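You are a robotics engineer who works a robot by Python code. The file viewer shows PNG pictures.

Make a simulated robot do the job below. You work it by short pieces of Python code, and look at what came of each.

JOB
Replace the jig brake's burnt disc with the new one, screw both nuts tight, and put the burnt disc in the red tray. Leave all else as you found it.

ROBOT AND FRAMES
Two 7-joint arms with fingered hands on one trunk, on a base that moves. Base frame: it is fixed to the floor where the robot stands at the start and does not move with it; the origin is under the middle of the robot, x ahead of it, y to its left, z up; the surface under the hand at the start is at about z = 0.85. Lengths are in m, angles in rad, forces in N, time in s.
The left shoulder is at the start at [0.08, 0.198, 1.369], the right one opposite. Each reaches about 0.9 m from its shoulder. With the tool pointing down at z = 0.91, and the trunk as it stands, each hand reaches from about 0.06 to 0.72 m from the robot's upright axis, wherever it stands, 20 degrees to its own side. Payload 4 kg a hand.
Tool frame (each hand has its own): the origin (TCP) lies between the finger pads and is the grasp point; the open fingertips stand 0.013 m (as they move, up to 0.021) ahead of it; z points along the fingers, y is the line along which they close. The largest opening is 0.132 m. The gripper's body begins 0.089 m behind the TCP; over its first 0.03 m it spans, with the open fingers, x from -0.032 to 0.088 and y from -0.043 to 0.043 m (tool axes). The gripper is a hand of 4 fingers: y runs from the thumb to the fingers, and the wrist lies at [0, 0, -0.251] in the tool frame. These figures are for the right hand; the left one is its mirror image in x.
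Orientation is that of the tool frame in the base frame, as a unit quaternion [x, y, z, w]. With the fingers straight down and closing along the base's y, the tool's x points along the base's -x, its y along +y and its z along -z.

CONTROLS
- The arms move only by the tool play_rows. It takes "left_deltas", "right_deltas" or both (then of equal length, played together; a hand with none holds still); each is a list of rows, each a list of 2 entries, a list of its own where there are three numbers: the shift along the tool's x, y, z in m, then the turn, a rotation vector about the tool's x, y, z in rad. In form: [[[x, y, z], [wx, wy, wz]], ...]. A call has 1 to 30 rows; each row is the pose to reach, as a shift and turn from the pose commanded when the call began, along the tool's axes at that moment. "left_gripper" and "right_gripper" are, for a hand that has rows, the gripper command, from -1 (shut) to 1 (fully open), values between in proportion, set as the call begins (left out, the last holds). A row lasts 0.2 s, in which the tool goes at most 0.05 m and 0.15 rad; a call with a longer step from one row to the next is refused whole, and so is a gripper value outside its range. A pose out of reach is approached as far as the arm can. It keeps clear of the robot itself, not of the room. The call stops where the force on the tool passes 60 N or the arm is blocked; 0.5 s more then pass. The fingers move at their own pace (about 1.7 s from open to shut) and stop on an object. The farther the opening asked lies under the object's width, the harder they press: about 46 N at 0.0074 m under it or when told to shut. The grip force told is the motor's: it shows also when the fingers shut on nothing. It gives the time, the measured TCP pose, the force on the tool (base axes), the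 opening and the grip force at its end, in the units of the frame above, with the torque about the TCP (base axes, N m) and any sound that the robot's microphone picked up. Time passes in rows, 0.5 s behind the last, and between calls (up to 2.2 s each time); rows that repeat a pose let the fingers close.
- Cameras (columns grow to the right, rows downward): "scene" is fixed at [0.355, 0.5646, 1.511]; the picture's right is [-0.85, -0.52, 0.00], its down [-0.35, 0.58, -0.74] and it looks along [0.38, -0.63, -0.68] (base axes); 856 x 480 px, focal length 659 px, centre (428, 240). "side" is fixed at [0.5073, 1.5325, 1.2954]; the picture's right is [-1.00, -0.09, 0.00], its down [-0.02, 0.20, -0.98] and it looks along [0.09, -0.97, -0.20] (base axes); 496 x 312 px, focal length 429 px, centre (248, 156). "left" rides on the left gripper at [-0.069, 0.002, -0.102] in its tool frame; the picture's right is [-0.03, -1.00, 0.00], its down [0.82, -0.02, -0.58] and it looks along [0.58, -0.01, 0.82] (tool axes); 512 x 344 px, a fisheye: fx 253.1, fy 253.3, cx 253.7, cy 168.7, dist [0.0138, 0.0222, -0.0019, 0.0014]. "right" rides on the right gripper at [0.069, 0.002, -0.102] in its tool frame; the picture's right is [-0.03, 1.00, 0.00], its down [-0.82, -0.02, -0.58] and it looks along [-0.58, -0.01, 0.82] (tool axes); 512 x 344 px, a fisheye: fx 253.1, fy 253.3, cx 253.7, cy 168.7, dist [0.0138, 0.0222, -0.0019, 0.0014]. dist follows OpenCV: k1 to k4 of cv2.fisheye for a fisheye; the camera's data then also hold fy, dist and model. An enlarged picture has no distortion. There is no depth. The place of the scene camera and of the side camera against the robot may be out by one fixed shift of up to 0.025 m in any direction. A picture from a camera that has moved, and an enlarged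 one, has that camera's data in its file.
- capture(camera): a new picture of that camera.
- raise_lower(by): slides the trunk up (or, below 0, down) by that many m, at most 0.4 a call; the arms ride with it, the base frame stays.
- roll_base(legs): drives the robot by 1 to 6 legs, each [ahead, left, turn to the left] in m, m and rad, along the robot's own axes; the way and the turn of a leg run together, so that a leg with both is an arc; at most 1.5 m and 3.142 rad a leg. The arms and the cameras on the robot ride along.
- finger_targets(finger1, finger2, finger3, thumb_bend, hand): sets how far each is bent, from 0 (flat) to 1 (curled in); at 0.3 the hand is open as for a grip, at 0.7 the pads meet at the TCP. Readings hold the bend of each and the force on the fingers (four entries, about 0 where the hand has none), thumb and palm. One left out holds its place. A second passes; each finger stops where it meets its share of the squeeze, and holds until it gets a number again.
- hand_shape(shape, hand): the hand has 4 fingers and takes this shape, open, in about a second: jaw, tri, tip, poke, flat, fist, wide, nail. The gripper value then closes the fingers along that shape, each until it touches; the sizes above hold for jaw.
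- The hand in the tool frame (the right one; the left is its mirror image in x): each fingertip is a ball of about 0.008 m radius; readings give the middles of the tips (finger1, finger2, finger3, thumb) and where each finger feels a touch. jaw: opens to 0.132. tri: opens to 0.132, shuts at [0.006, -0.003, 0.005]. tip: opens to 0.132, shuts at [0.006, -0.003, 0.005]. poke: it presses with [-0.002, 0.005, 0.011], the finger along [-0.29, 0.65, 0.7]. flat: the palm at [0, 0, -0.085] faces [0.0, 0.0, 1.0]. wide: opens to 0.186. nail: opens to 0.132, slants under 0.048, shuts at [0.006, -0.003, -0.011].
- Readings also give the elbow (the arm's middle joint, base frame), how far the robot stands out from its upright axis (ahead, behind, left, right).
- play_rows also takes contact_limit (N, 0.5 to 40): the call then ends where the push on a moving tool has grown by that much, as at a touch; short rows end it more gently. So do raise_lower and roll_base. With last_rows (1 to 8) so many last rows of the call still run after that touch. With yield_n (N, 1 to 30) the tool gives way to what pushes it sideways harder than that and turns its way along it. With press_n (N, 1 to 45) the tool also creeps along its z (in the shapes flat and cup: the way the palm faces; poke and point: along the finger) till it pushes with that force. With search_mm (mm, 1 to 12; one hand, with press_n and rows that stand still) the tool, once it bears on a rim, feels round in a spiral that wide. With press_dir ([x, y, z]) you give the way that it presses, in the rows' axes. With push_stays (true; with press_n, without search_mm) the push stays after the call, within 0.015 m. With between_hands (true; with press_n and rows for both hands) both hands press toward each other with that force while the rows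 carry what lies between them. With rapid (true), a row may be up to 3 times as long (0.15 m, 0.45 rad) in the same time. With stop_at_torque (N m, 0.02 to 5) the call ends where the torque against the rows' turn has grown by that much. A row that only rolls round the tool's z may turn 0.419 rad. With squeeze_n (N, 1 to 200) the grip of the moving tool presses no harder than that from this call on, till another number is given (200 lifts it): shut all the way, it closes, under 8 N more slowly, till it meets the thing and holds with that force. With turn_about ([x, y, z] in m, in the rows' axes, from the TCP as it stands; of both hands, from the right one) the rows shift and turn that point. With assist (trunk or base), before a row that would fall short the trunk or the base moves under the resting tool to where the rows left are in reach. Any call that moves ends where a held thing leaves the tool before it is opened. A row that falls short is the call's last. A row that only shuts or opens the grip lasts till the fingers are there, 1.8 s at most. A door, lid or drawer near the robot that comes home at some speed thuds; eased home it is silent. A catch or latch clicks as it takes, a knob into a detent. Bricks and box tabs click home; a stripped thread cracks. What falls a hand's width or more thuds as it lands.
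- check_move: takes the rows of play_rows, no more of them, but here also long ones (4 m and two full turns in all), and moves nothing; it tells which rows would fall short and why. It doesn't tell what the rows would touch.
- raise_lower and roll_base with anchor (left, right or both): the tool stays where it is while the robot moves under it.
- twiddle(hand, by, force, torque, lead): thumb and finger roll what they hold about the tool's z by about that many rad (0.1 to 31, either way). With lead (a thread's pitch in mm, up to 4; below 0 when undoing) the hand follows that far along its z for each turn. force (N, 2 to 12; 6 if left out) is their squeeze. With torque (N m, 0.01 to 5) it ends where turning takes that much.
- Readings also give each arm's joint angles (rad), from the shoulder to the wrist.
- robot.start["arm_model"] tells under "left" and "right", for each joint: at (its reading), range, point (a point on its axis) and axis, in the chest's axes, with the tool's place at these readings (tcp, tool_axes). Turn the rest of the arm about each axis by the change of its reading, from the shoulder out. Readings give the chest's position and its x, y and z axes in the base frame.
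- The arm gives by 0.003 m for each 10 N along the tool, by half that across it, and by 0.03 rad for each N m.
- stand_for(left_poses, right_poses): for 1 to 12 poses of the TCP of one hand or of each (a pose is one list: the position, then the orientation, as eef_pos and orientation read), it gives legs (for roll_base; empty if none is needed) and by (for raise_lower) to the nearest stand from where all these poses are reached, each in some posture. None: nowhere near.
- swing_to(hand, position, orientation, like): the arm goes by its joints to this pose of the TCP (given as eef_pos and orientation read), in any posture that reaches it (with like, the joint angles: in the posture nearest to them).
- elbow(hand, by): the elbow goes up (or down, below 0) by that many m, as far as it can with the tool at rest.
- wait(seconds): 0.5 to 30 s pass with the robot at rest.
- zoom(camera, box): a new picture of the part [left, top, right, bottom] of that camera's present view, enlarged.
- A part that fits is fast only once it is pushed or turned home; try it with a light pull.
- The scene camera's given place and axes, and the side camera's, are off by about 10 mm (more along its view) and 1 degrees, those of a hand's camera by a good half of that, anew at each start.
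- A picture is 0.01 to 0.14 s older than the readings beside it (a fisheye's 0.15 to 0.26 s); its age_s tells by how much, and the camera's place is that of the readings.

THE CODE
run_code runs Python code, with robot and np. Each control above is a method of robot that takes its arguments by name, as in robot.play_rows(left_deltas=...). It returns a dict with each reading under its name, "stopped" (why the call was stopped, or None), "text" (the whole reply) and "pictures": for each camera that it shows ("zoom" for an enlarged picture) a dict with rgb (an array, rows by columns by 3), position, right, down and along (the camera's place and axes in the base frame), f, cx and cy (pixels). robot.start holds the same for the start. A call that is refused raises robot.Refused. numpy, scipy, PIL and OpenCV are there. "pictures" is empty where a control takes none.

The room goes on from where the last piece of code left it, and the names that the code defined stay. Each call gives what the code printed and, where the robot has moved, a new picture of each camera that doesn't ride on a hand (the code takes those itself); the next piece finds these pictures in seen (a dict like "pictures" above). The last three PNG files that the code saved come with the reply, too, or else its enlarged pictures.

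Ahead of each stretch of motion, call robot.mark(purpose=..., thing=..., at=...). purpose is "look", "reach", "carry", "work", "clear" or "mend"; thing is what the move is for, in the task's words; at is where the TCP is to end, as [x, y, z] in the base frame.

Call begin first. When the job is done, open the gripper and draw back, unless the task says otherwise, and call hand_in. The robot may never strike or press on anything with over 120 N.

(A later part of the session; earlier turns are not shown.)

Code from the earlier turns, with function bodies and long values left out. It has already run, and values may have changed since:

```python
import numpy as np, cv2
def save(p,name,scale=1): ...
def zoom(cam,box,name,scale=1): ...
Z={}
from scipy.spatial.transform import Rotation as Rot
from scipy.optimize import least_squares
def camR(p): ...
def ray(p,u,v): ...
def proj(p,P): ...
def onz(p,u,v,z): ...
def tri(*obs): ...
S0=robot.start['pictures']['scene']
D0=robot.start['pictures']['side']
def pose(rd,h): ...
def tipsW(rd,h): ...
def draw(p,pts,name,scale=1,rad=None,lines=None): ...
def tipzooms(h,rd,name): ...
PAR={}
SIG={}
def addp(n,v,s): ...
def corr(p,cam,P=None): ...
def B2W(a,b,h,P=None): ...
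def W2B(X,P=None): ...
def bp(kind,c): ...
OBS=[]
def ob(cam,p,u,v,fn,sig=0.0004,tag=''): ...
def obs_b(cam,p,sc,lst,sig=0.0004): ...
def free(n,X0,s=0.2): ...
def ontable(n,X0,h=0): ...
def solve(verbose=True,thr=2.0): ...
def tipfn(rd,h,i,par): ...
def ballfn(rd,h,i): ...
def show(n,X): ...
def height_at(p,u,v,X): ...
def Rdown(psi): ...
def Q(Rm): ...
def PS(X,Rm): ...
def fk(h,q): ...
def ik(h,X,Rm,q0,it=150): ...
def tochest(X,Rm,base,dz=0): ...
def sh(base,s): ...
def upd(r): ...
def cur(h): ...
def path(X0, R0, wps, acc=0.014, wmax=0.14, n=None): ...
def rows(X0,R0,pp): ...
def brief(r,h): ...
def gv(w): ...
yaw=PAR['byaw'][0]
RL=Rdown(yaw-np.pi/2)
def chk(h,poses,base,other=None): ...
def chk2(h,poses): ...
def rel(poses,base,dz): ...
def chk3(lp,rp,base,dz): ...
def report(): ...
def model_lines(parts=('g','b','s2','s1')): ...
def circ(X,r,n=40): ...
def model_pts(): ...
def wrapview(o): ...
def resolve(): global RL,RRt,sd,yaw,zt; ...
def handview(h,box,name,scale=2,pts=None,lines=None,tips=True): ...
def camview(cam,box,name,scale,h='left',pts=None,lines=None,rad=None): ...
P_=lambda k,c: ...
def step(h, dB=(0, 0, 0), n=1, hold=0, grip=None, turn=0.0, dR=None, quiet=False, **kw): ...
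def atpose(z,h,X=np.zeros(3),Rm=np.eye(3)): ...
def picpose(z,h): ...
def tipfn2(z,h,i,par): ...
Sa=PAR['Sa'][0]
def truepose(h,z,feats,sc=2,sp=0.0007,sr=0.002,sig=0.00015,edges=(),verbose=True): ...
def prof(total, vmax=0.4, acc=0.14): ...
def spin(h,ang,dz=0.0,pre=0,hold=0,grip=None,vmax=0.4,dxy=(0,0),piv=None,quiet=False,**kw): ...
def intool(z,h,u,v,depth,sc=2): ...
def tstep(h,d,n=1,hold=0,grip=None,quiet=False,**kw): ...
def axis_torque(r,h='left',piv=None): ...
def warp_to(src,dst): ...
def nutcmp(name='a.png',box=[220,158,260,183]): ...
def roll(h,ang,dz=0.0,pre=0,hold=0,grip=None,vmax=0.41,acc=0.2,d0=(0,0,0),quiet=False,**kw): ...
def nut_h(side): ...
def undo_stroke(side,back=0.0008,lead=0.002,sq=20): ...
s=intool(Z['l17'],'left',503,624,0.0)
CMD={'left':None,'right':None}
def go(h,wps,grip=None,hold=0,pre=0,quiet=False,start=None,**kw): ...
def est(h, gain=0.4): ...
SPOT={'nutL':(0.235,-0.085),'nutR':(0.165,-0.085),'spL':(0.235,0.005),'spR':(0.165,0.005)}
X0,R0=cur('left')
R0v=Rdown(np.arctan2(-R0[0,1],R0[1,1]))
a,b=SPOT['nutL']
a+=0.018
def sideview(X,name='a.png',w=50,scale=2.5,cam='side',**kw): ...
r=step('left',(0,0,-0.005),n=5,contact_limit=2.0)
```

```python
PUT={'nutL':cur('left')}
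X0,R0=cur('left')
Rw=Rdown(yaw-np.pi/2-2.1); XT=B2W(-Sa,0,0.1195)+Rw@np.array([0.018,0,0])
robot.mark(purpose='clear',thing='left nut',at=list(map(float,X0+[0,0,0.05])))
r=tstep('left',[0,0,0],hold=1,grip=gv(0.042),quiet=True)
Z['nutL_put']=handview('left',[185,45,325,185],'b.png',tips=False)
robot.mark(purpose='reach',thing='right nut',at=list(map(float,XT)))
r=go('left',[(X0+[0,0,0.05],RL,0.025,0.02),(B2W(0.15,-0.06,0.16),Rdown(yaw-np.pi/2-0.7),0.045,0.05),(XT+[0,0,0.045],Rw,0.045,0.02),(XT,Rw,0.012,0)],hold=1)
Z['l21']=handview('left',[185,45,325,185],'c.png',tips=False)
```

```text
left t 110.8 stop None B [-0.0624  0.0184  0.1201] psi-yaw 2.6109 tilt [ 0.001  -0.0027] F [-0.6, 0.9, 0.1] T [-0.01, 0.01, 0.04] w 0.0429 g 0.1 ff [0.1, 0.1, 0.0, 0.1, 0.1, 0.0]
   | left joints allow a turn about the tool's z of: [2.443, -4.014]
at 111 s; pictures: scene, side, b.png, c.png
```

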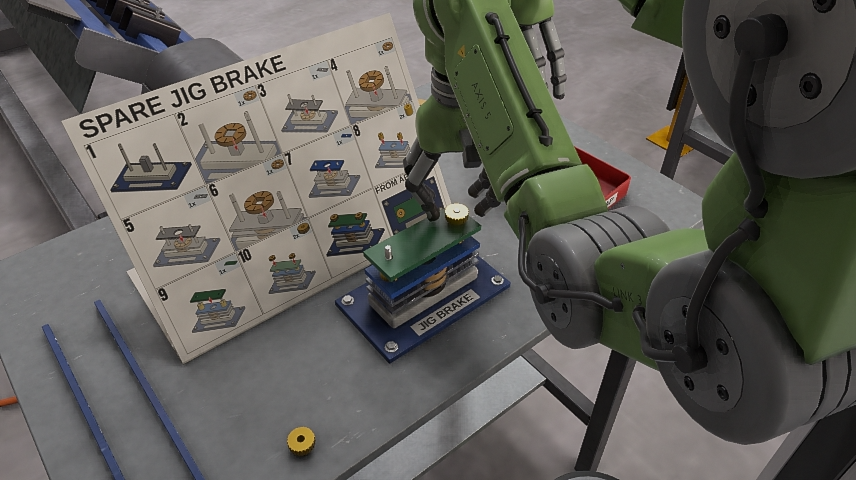

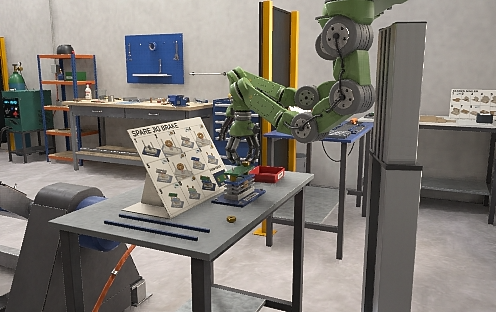

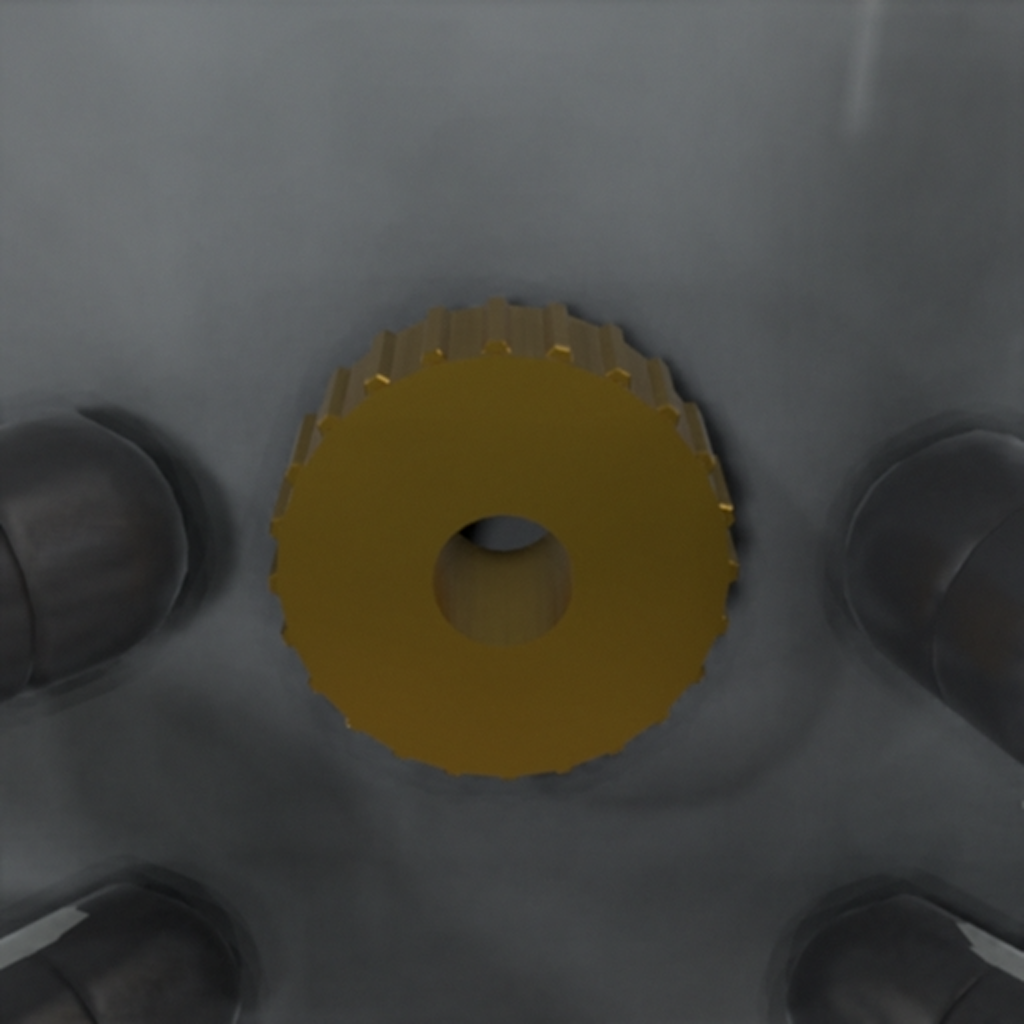

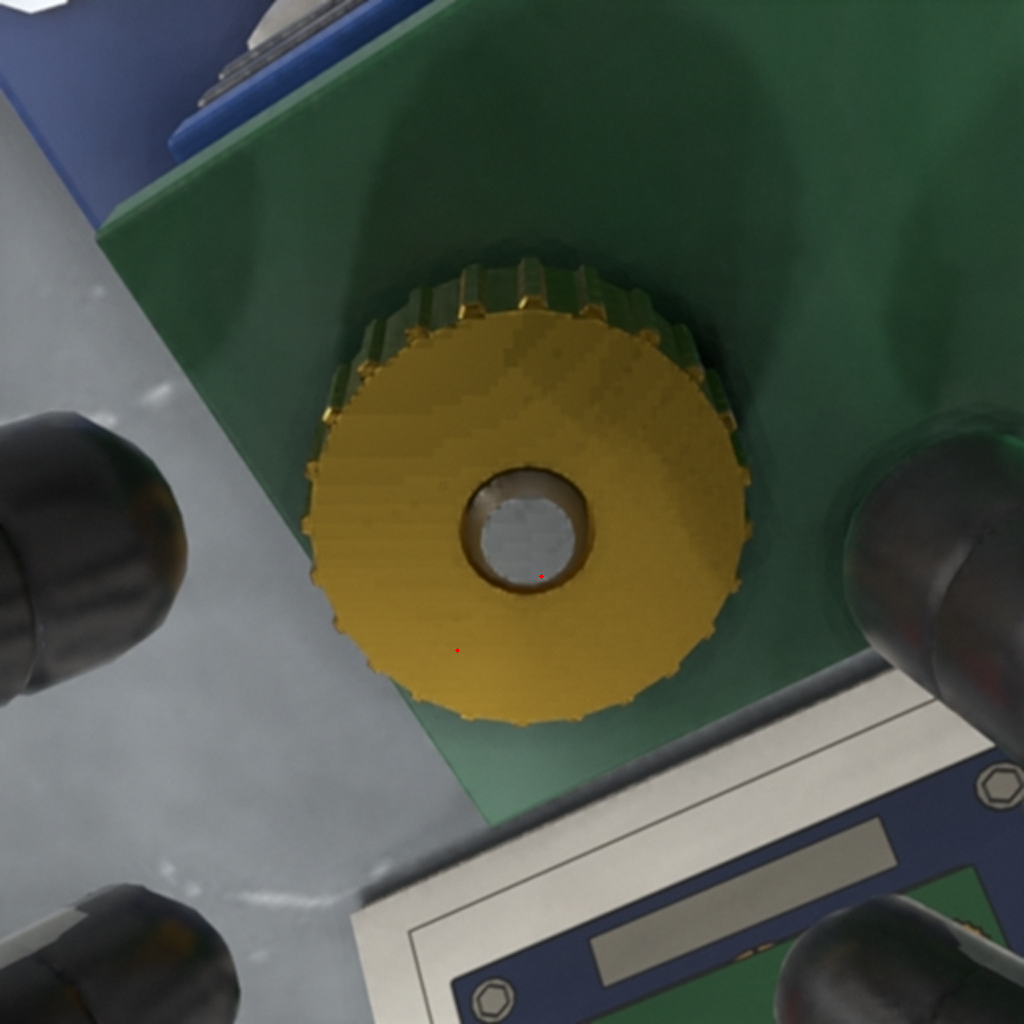

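```python
obs_b('left',Z['l9'],2,[('stud','L',521,570),('bolt','NL',1001,261)],0.00015)
obs_b('left',Z['l13'],2,[('stud','L',514,553),('bolt','FL',73,390)],0.00015)
obs_b('left',Z['l15'],2,[('stud','L',514,589),('bolt','FL',22,178)],0.00015)
obs_b('left',Z['l17'],2,[('stud','L',503,603)],0.00015)
obs_b('left',Z['l21'],2,[('stud','R',527,541),('gt','NR',95,239),('gt','FR',490,825)],0.00015)
SIG['zt']=(np.array([0.8501]),np.array([0.0005]))
resolve(); Sa=PAR['Sa'][0]
def fitcirc(z,h,pts,Rr=None,depth=None,sc=2):
    c=atpose(z,h); rs=[ray(c,u/sc,v/sc) for u,v in pts]
    def rr(p):
        d=p[2] if depth is None else depth; Rq=Rr if Rr is not None else p[2]
        return [np.linalg.norm((o+dd*(d-o[2])/dd[2])[:2]-p[:2])-Rq for o,dd in rs]
    s=least_squares(rr,[-0.018,0,0.005],x_scale=0.001); return s.x,np.abs(s.fun).max()
print('put',fitcirc(Z['nutL_put'],'left',[(277,560),(731,545),(500,355),(510,773),(330,432),(668,418)],depth=-0.0003))
print('l5',fitcirc(Z['l5'],'left',[(270,598),(709,598),(492,393),(487,795)],depth=0.0003))
for Rr in (0.0136,0.0138,0.014): print('l21',Rr,fitcirc(Z['l21'],'left',[(311,520),(745,525),(530,310),(525,721)],Rr=Rr))
```

```text
res 71 sceneleft1 2.84 mm
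  res 166 left:studL* 0.52 mm
  res 191 leftf_shell1 1.06 mm
  res 201 rightf_pin3 0.51 mm
  res 203 rightf_shell1 0.54 mm
  res 204 rightf_shell2 0.65 mm
  res 221 left:studL* 15.75 mm
  res 222 left:boltFL* 77.43 mm
  res 223 left:studL* 50.43 mm
  res 224 left:boltFL* 0.67 mm
rms 29.209379432186935
left_t [-0.0016  0.0027  0.0098] [0.0003 0.0005 0.0006]
left_r [-0.0014 -0.0047 -0.004 ] [0.002  0.0017 0.0013]
right_t [-0.004   0.0002  0.0006] [0.0004 0.0005 0.0006]
right_r [-0.0075 -0.002   0.0075] [0.0017 0.0021 0.0013]
bxy [0.6644 0.0705] [0.0002 0.0003]
byaw [-0.3394] [0.0012]
zt [0.8511] [0.0007]
Pa [0.0697] [0.0001]
Pb [0.0266] [0.0001]
Sa [0.0521] [0.0002]
hs [0.12] [0.0005]
gt [0.1036] [0.0005]
gb [0.0963] [0.0005]
v_left_0.6659_0.2586_1.0818 [ 0.      0.0005 -0.0004 -0.     -0.0016  0.0006] [0.0004 0.0005 0.0005 0.0016 0.002  0.0016]
v_right_0.3688_-0.1357_1.0822 [-0.0001  0.0001 -0.0003 -0.0003  0.0016  0.0018] [0.0005 0.0005 0.0005 0.0016 0.0018 0.0016]
v_left_0.3899_-0.0089_1.1283 [-0.0004  0.0003 -0.0002  0.0005  0.0013  0.0014] [0.0006 0.0005 0.0005 0.0018 0.0018 0.002 ]
v_right_0.4276_-0.3652_1.1120 [-0.     -0.0002  0.      0.0004 -0.0004 -0.0006] [0.0004 0.0005 0.0004 0.0015 0.0015 0.0013]
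v_left_0.6460_0.0489_1.1275 [-0.0005  0.      0.0004  0.0002  0.0002  0.0004] [0.0004 0.0004 0.0006 0.0016 0.0017 0.0019]
v_right_0.6842_-0.3072_1.1134 [-0.0001  0.      0.0002  0.0008  0.0006 -0.0009] [0.0005 0.0004 0.0005 0.0016 0.0017 0.0015]
v_left_0.6568_0.0537_1.0758 [-0.0002 -0.0004 -0.0005 -0.0013  0.0008 -0.0005] [0.0003 0.0004 0.0005 0.0023 0.002  0.0019]
v_left_0.6595_0.0545_1.0734 [ 0.0004  0.0004 -0.0002  0.0002 -0.0001 -0.0004] [0.0004 0.0004 0.0004 0.0018 0.0018 0.0019]
v_left_0.6641_0.0713_1.0737 [ 0.0008  0.0014  0.0007  0.0017 -0.0003 -0.0009] [0.0004 0.0005 0.0005 0.0028 0.0019 0.0021]
v_left_0.6446_0.0850_1.0744 [ 0.0003 -0.0003  0.0004 -0.0007  0.0012  0.0006] [0.0004 0.0004 0.0006 0.0017 0.002  0.002 ]
v_left_0.7318_0.1271_1.0748 [ 0.0001 -0.0002  0.0003  0.1522  0.0169  0.0032] [0.0005 0.0005 0.0006 0.0038 0.0081 0.0051]
v_left_0.7447_0.1483_1.0745 [0.0002 0.0001 0.     0.1477 0.4114 0.0019] [0.0006 0.0005 0.0005 0.0058 0.0058 0.0033]
v_left_0.7363_0.1216_1.0772 [ 0.0002 -0.0002 -0.0001 -0.0003 -0.0004  0.0001] [0.0004 0.0004 0.0005 0.0019 0.002  0.002 ]
v_left_0.6124_0.0583_1.0736 [-0.0008 -0.0001 -0.0032  0.0002  0.0019  0.0002] [0.0005 0.0004 0.0007 0.0019 0.003  0.0019]
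put (array([-0.0183,  0.0012,  0.0138]), np.float64(0.00012679959409954943))
l5 (array([-0.0161,  0.0021,  0.0136]), np.float64(6.041248453445523e-05))
l21 0.0136 (array([-0.0199, -0.0002,  0.0037]), np.float64(3.278002338248827e-05))
l21 0.0138 (array([-0.0193, -0.0003,  0.0051]), np.float64(3.326208300652271e-05))
l21 0.014 (array([-0.0187, -0.0003,  0.0066]), np.float64(3.374414264687743e-05))
at 111 s; pictures: none, as the robot has not moved
```

```python
OBS[:]=OBS[:-10]
for k in list(PAR):
    if k.startswith('v_left_0.73') or k.startswith('v_left_0.74') or k.startswith('v_left_0.6124') or k.startswith('v_left_0.6446'): del PAR[k]; del SIG[k]
obs_b('left',Z['l9'],2,[('stud','L',521,570),('bolt','NL',1001,261)],0.00015)
obs_b('left',Z['l13'],2,[('stud','L',514,553),('bolt','NL',73,390)],0.00015)
obs_b('left',Z['l15'],2,[('stud','L',514,589),('bolt','NL',22,178)],0.00015)
print([o[6] for o in OBS[-9:]])
Z['l22']=handview('left',[185,45,325,185],'c.png',tips=False); print(W2B(picpose(Z['l22'],'left')[0]),W2B(picpose(Z['l21'],'left')[0]))
```

```text
['left:studL*', 'left:gtFL*', 'left:gtNL*', 'left:studL', 'left:boltNL', 'left:studL', 'left:boltNL', 'left:studL', 'left:boltNL']
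[-0.0623  0.0154  0.1205] [-0.0623  0.0154  0.1205]
at 111 s; pictures: c.png
```

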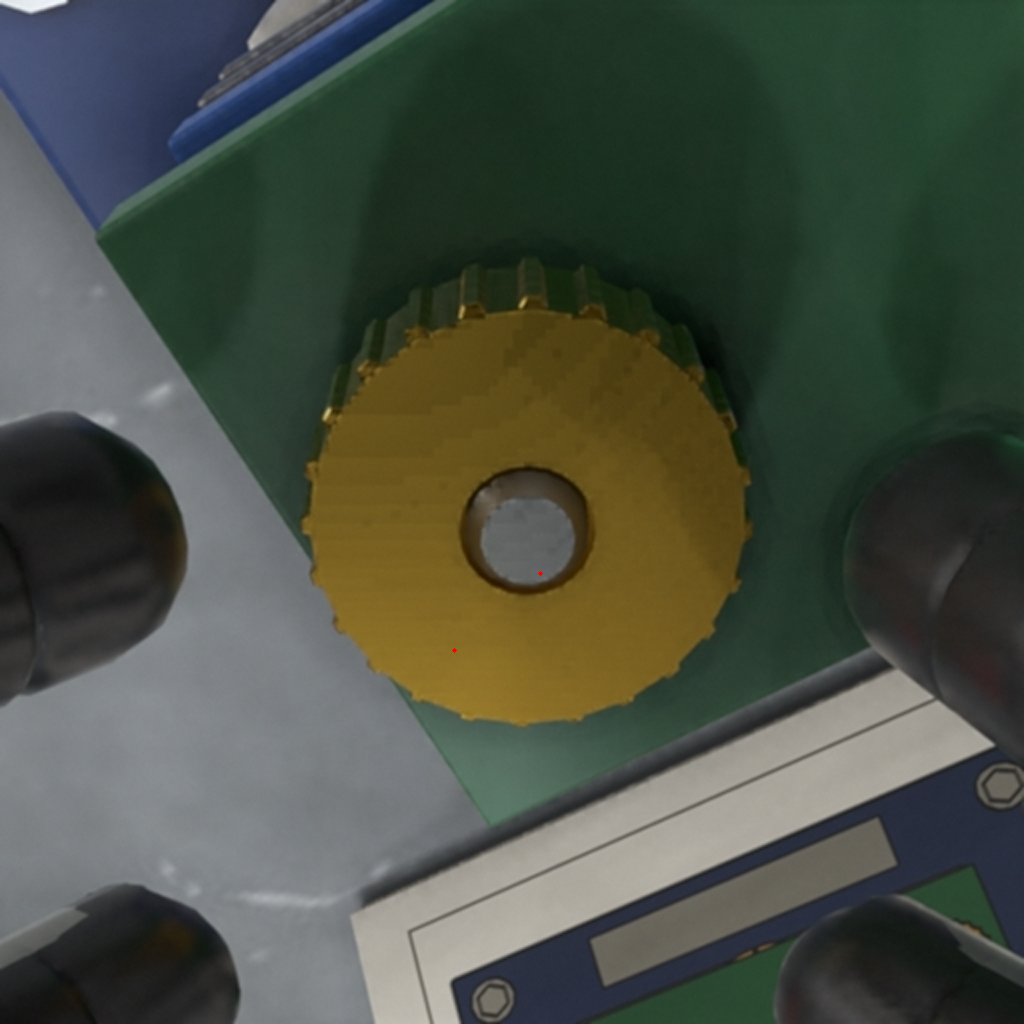

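```python
resolve(); Sa=PAR['Sa'][0]
r=upd(robot.wait(seconds=0.5)); brief(r,'left')
Z['l22']=handview('left',[185,45,325,185],'c.png',tips=False); print(W2B(picpose(Z['l22'],'left')[0]))
z=camview('side',[212,148,262,179],'b.png',2.5,pts=model_pts(),rad=0.008)
```

```text
res 70 sceneleft0 2.75 mm
  res 71 sceneleft1 3.18 mm
  res 166 left:studL* 0.68 mm
  res 191 leftf_shell1 0.75 mm
  res 203 rightf_shell1 0.66 mm
  res 204 rightf_shell2 0.57 mm
rms 0.6694870216736726
left_t [-0.0015  0.0024  0.0093] [0.0002 0.0004 0.0006]
left_r [ 0.0018 -0.0037 -0.0018] [0.0015 0.0014 0.0012]
right_t [-0.004   0.0003  0.    ] [0.0004 0.0005 0.0006]
right_r [-0.0079 -0.0016  0.0073] [0.0018 0.0021 0.0013]
bxy [0.6647 0.0707] [0.0002 0.0003]
byaw [-0.3404] [0.0011]
zt [0.8507] [0.0006]
Pa [0.0697] [0.0001]
Pb [0.0267] [0.0001]
Sa [0.0521] [0.0002]
hs [0.1203] [0.0005]
gt [0.1039] [0.0005]
gb [0.0966] [0.0005]
v_left_0.6659_0.2586_1.0818 [-0.0001  0.0003 -0.0006 -0.0001  0.0002  0.0024] [0.0004 0.0004 0.0005 0.0016 0.0016 0.002 ]
v_right_0.3688_-0.1357_1.0822 [-0.0002  0.0001 -0.0002 -0.0003  0.0014  0.0018] [0.0005 0.0005 0.0005 0.0016 0.0017 0.0016]
v_left_0.3899_-0.0089_1.1283 [-0.0001  0.0003  0.      0.0008 -0.0006  0.0019] [0.0005 0.0005 0.0004 0.0018 0.0015 0.0021]
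v_right_0.4276_-0.3652_1.1120 [ 0.0001 -0.     -0.      0.0004 -0.0009 -0.0006] [0.0004 0.0005 0.0004 0.0015 0.0016 0.0013]
v_left_0.6460_0.0489_1.1275 [-0.0006  0.0001  0.0002  0.0005 -0.0007  0.0002] [0.0005 0.0004 0.0005 0.0016 0.0019 0.0019]
v_right_0.6842_-0.3072_1.1134 [-0.0002  0.0001  0.0002  0.0013  0.001  -0.0003] [0.0005 0.0004 0.0005 0.0016 0.0018 0.0014]
v_left_0.6568_0.0537_1.0758 [-0.0004 -0.0005 -0.0004 -0.0014  0.0009  0.0001] [0.0004 0.0004 0.0005 0.0024 0.002  0.0018]
v_left_0.6595_0.0545_1.0734 [ 0.0001  0.0003 -0.0002  0.0002 -0.0001  0.0003] [0.0003 0.0004 0.0004 0.0018 0.0018 0.0018]
v_left_0.6641_0.0713_1.0737 [ 0.0004  0.0011  0.0008  0.0018 -0.0004 -0.0004] [0.0003 0.0005 0.0006 0.0029 0.0019 0.0019]
v_left_0.6446_0.0850_1.0744 [ 0.0001 -0.0004 -0.     -0.0011  0.0001  0.    ] [0.0004 0.0004 0.0004 0.0017 0.0017 0.0019]
v_left_0.7318_0.1271_1.0748 [ 0.0008 -0.0001 -0.0002 -0.0005 -0.0012  0.0002] [0.0005 0.0003 0.0005 0.0017 0.0019 0.0019]
v_left_0.7447_0.1483_1.0745 [ 0.0002 -0.      0.0001  0.001  -0.0003 -0.0002] [0.0004 0.0004 0.0004 0.0018 0.0016 0.0019]
left t 111.4 stop None B [-0.0619  0.0182  0.1208] psi-yaw 2.6128 tilt [ 0.001  -0.0027] F [0.1, 0.1, -0.3] T [0.0, -0.03, 0.01] w 0.0429 g 0.0 ff [0.0, 0.0, 0.1, 0.1, 0.0, 0.0]
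[-0.0618  0.0169  0.1205]
at 111 s; pictures: scene, side, c.png, b.png
```

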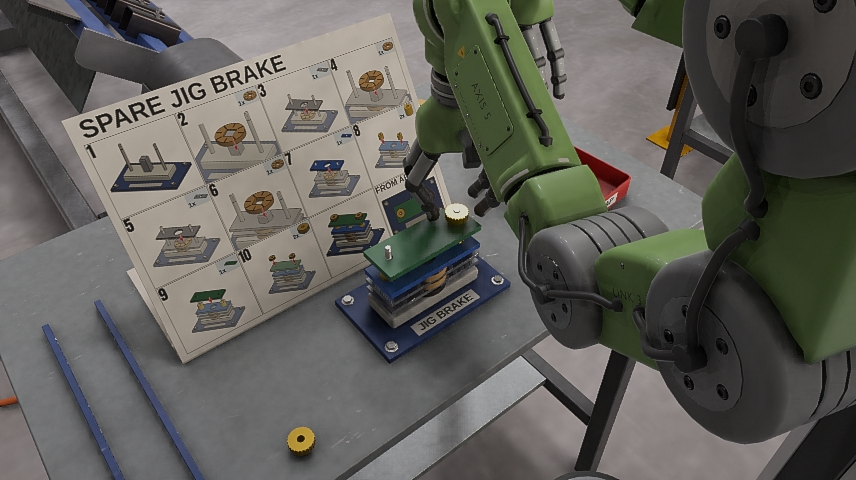

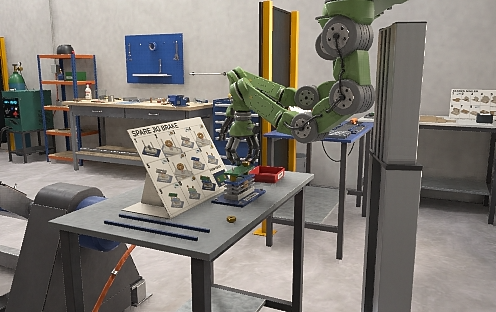

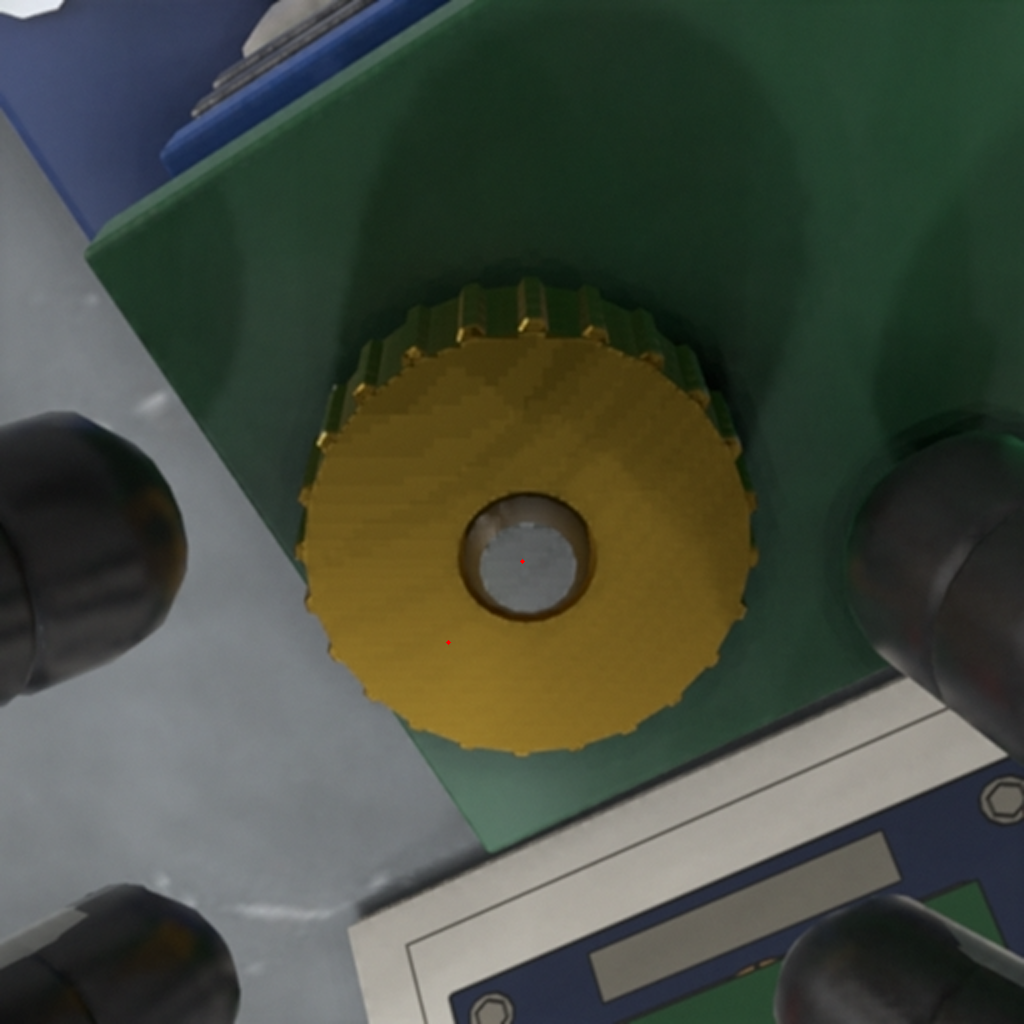

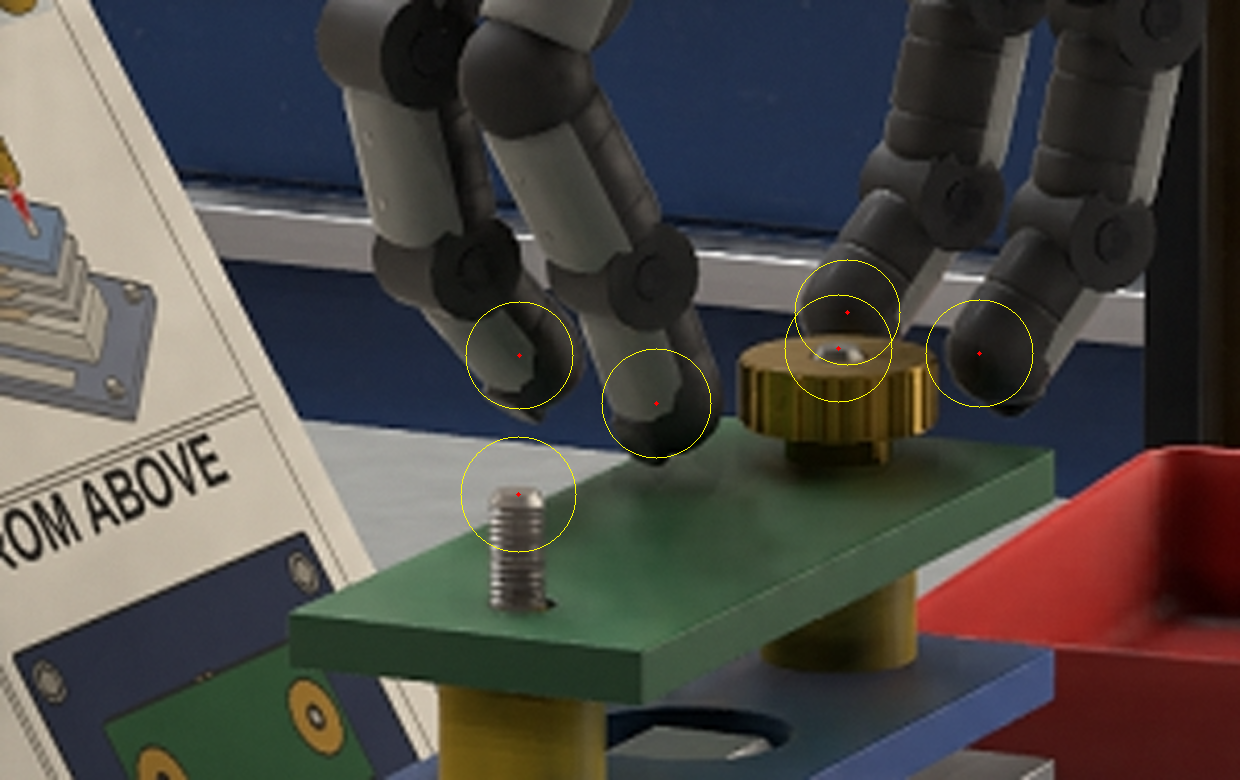

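```python
zt=PAR['zt'][0]
s,e=fitcirc(Z['l22'],'left',[(306,548),(750,553),(531,336),(524,750)],Rr=0.0137); print(s,e)
robot.mark(purpose='work',thing='right nut',at=list(map(float,B2W(-Sa,0,0.125))))
r=tstep('left',[s[0]+0.0175,s[1],s[2]-0.0008],hold=9,grip=-1,squeeze_n=12); axis_torque(r)
Z['l23']=handview('left',[185,45,325,185],'b.png',tips=False)
if np.linalg.norm(r['left_force'])<3:
    r=spin('left',-0.7,vmax=0.1,pre=2,dz=-0.00014,grip=-1,squeeze_n=32); axis_torque(r)
    Z['l24']=handview('left',[185,45,325,185],'c.png',tips=False)
```

```text
[-0.0193 -0.0002  0.001 ] 6.158332855782551e-05
left t 113.8 stop None B [-0.0603  0.0157  0.1216] psi-yaw 2.6128 tilt [ 0.0028 -0.0035] F [-0.7, -0.2, 0.2] T [0.01, 0.02, 0.02] w 0.0145 g 10.2 ff [1.2, 0.1, 0.0, 0.0, 0.9, 0.0]
   | left_touch: [[-0.0189, 0.0122, 0.005], -, -, [-0.0168, -0.0132, 0.0055]]
   | left joints allow a turn about the tool's z of: [2.443, -4.014]
  torque about stud 0.008 F tool [-0.3  0.7 -0.2]
left t 116.2 stop None B [-0.0488  0.0185  0.1227] psi-yaw 3.3117 tilt [ 0.0017 -0.0042] F [3.3, -2.6, 0.5] T [-0.01, -0.06, -0.01] w 0.0147 g 31.9 ff [29.6, 0.0, 0.1, 0.0, 27.6, 0.0]
   | left_touch: [[-0.0179, 0.0132, 0.0041], -, -, [-0.0184, -0.0134, 0.004]]
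   | left joints allow a turn about the tool's z of: [3.142, -3.316]
  torque about stud -0.046 F tool [ 3.7  2.  -0.5]
at 116 s; pictures: scene, side, b.png, c.png
```

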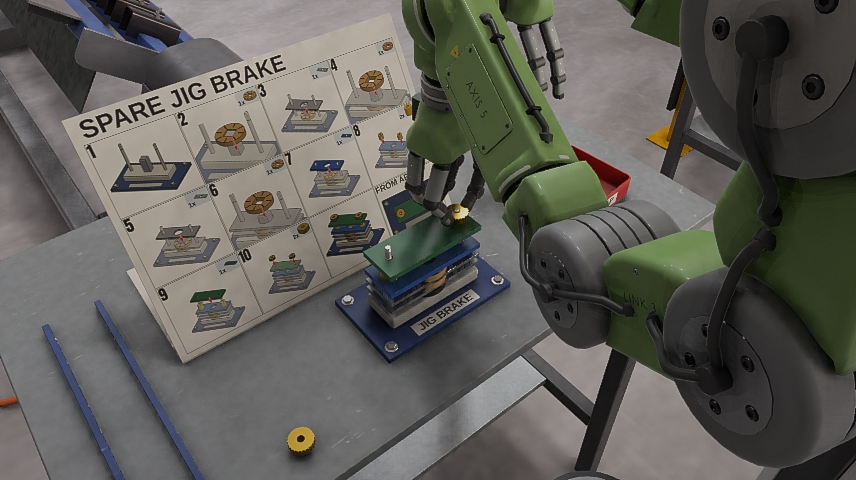

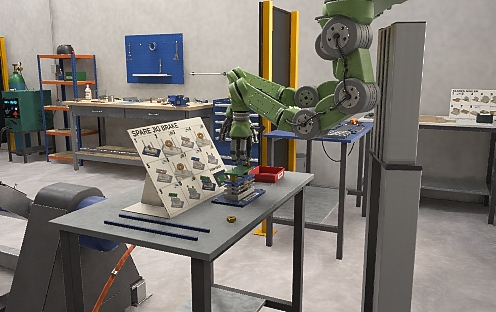

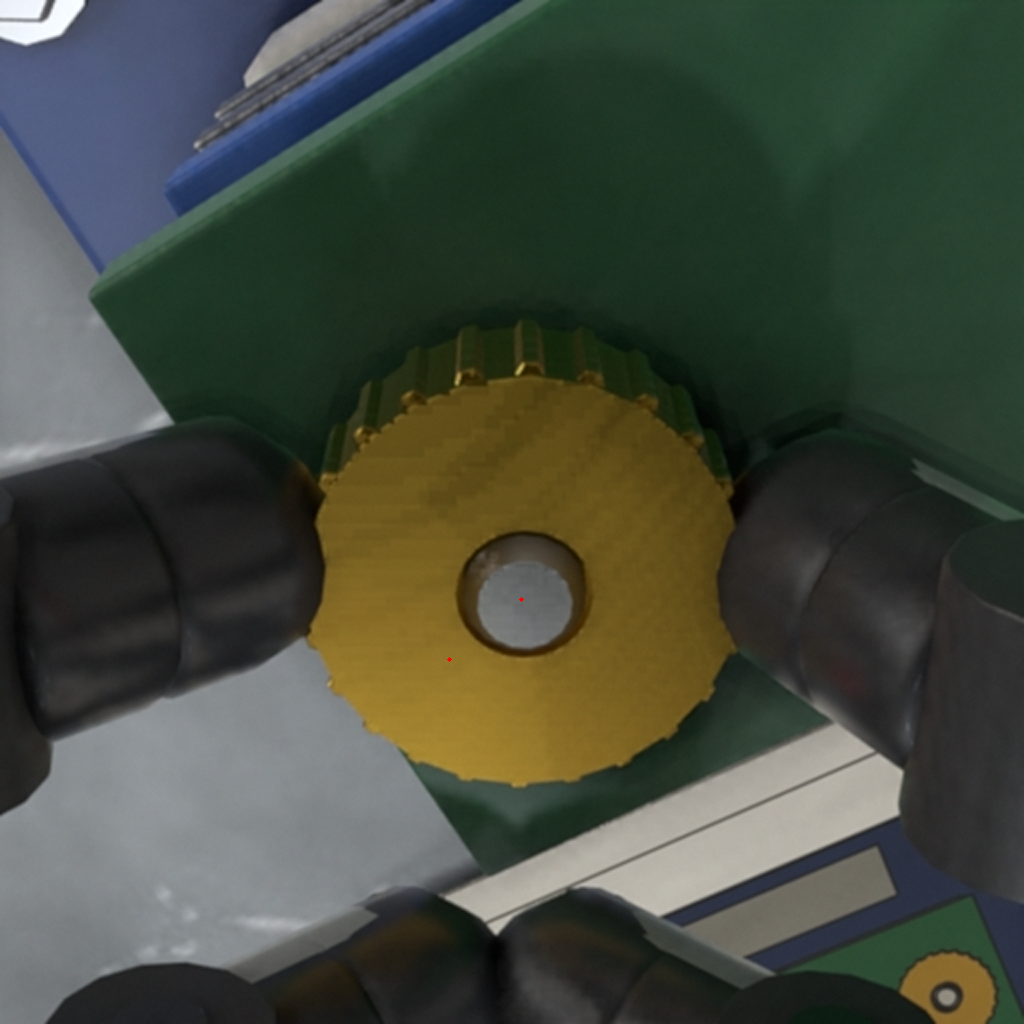

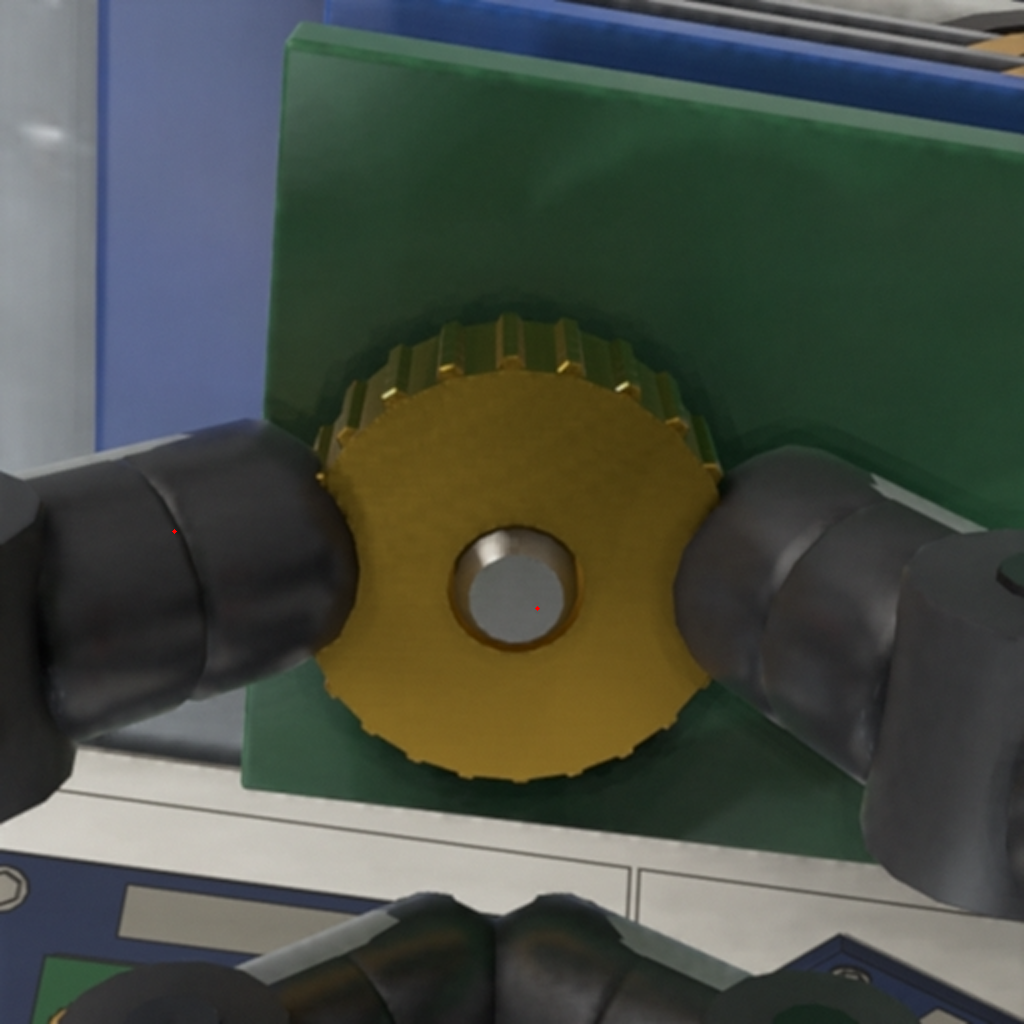

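```python
r=spin('left',-3.15,vmax=0.145,dz=-0.0006,grip=-1,squeeze_n=12); axis_torque(r)
X0,R0=cur('left'); s=R0.T@(B2W(-Sa,0,0.1187+0.0008)-X0); print('stud by reading',s)
d=np.array([(s[0]-0.018)/2,s[1]/2,s[2]*0.7])
rs=[[[0,0,0],[0,0,0]]]*2+[[list(map(float,d*k)),[0,0,float(t)]] for k,t in ((0.25,0.03),(0.75,0.12),(1,0.26))]
rs+=[[list(map(float,d)),[0,0,float(t)]] for t in 0.26+prof(5.64,0.41,0.2)]
r=upd(robot.play_rows(left_deltas=rs,left_gripper=gv(0.036))); brief(r,'left')
r=roll('left',-5.9,dz=-0.0012,pre=5,hold=1,grip=-1,squeeze_n=20); print(nut_h('R')[0])
for i in range(2): r,hh=undo_stroke('R',back=0.0,lead=0.0012)
Z['l16']=handview('left',[185,75,325,215],'c.png',tips=False)
z,w=nutcmp(box=[220,154,260,179])
```

```text
left t 121.2 stop None B [-0.0552 -0.0183  0.1216] psi-yaw 0.1822 tilt [ 0.0018 -0.0022] F [3.0, -1.9, -1.1] T [-0.02, 0.04, -0.03] w 0.014 g 12.4 ff [9.9, 0.0, 0.1, 0.1, 10.4, 0.0]
   | left_touch: [[-0.0179, 0.0122, 0.0044], -, -, [-0.0182, -0.0136, 0.0045]]
   | left joints allow a turn about the tool's z of: [6.283, 0.0]
  torque about stud -0.005 F tool [-3.3 -1.4  1.1]
stud by reading [-0.0185 -0.0003  0.0021]
left t 126.6 stop None B [-0.0511  0.0013  0.1206] psi-yaw 0.5568 tilt [ 0.0044 -0.0035] F [0.0, 0.1, -0.2] T [0.01, 0.0, 0.02] w 0.0359 g 0.1 ff [0.0, 0.0, 0.0, 0.1, 0.0, 0.1]
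   | left joints allow a turn about the tool's z of: [0.349, -6.109]
left t 132.6 stop None B [-0.0511 -0.0008  0.1214] psi-yaw 0.1802 tilt [-0.006   0.0005] F [4.1, -0.5, -0.4] T [0.01, 0.02, 0.01] w 0.0001 g 20.3 ff [0.0, 0.0, 0.1, 0.1, 0.0, 0.0]
   | left joints allow a turn about the tool's z of: [6.283, -0.175]
0.12102296558123649
t 142.9 None B [-0.0515  0.0001  0.1242] F [4.0, 4.1, 0.8] Tz -0.03 nut top 0.1222 tips y [0.0055, 0.0057, -0.0029, -0.0003] []
t 153.6 None B [-0.0499  0.001   0.1234] F [0.2, 3.4, -0.4] Tz -0.03 nut top 0.1234 tips y [0.0023, 0.003, -0.0036, -0.0049] []
px per mm (x2) 7.103078121049236
at 154 s; pictures: scene, side, c.png, a.png
```

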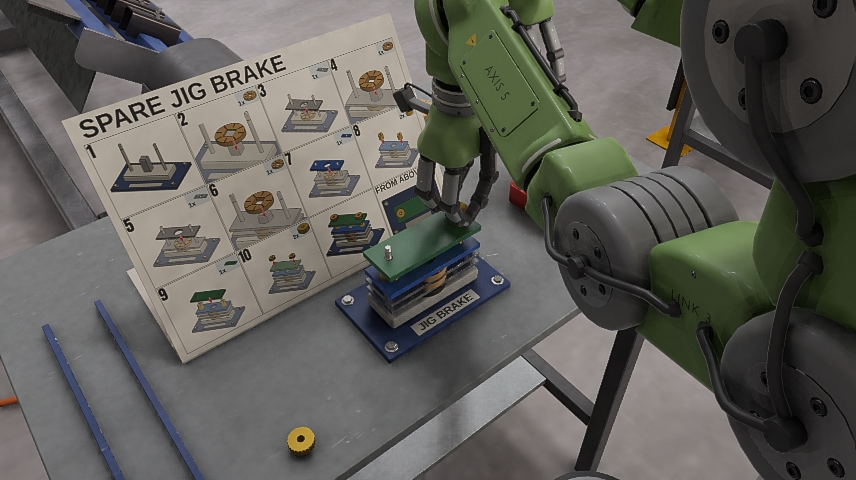

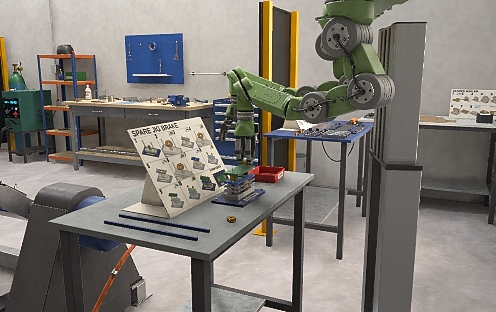

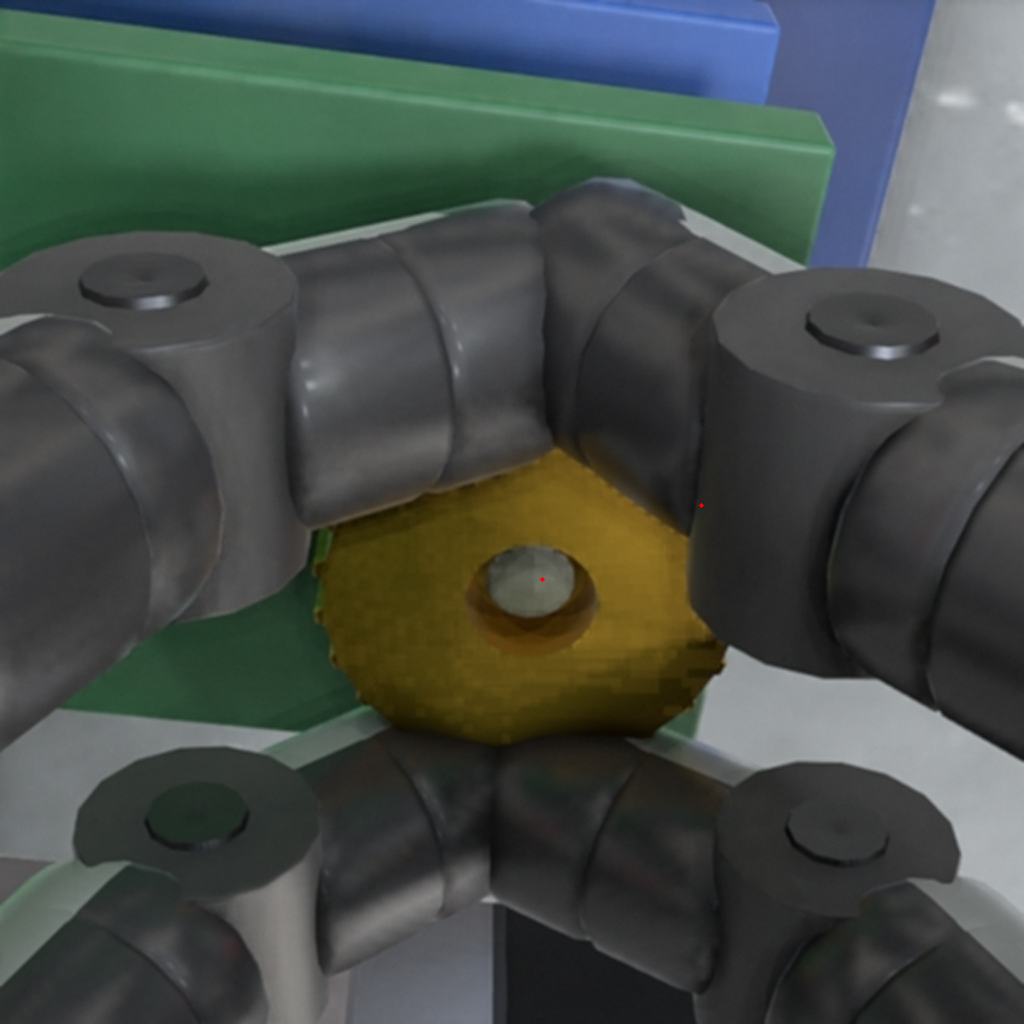

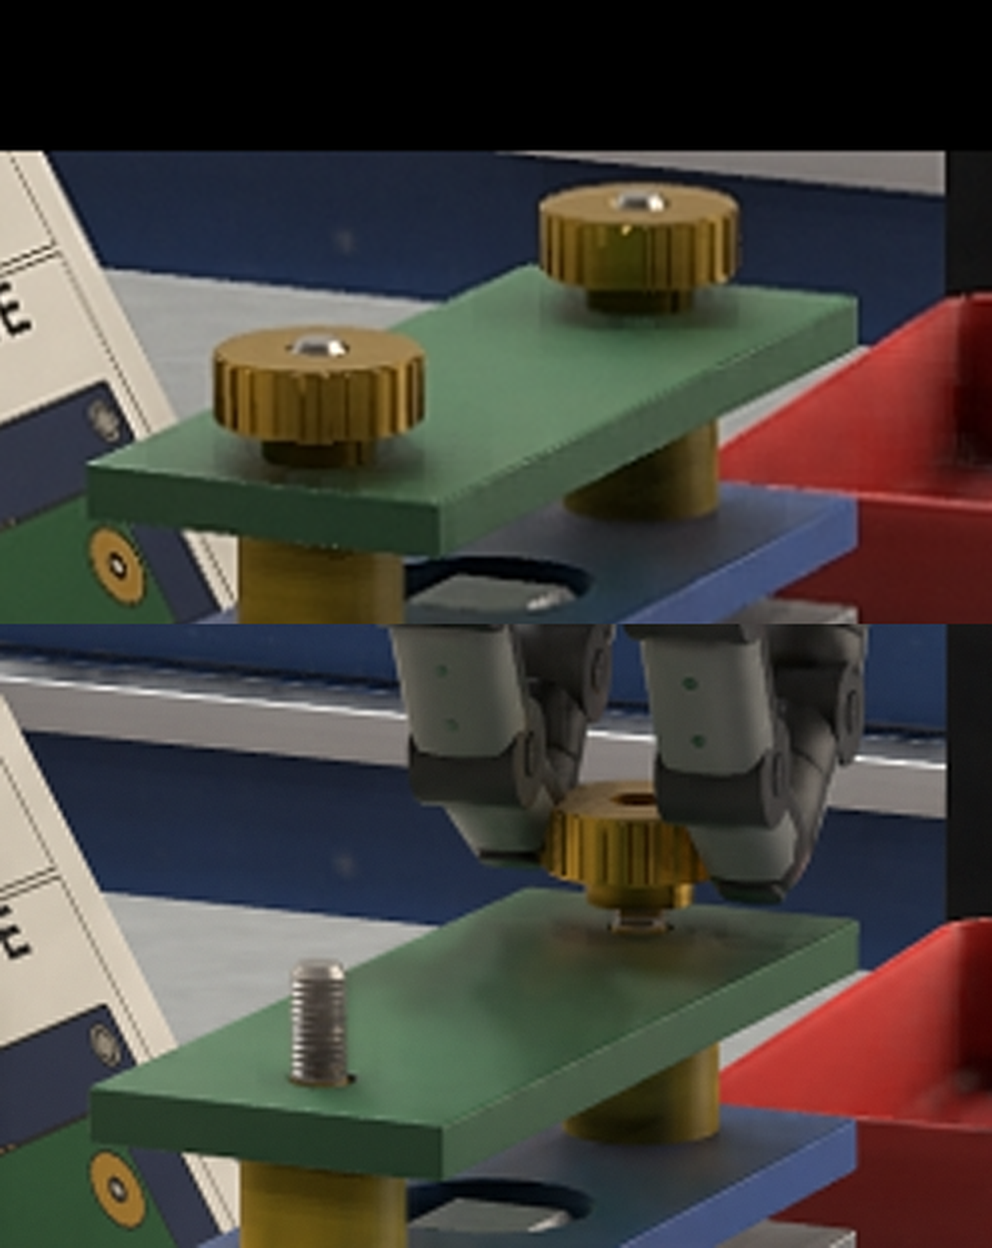

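```python
a=prof(5.7,0.41,0.2); rs=[[[0,0,0],[0,0,0]]]*2+[[[0,0,0],[0,0,float(t)]] for t in a]
Rz=Rot.from_euler('z',5.9).as_matrix(); d=Rz@np.array([0.0175,0,0])
rs+=[[list(map(float,d*k)),[0,0,float(t)]] for k,t in ((0.3,5.83),(0.75,5.89),(1,5.9),(1,5.9),(1,5.9),(1,5.9))]
r=upd(robot.play_rows(left_deltas=rs,left_gripper=gv(0.042))); brief(r,'left')
Z['l25']=handview('left',[185,45,325,185],'c.png',tips=False)
```

```text
left t 159.1 stop None B [-0.0609 -0.015   0.123 ] psi-yaw 0.5588 tilt [0.002  0.0002] F [0.5, 0.2, 0.1] T [-0.01, 0.02, 0.01] w 0.0429 g 0.1 ff [0.1, 0.1, 0.0, 0.0, 0.0, 0.1]
   | left joints allow a turn about the tool's z of: [0.349, -5.934]
at 159 s; pictures: scene, side, c.png
```

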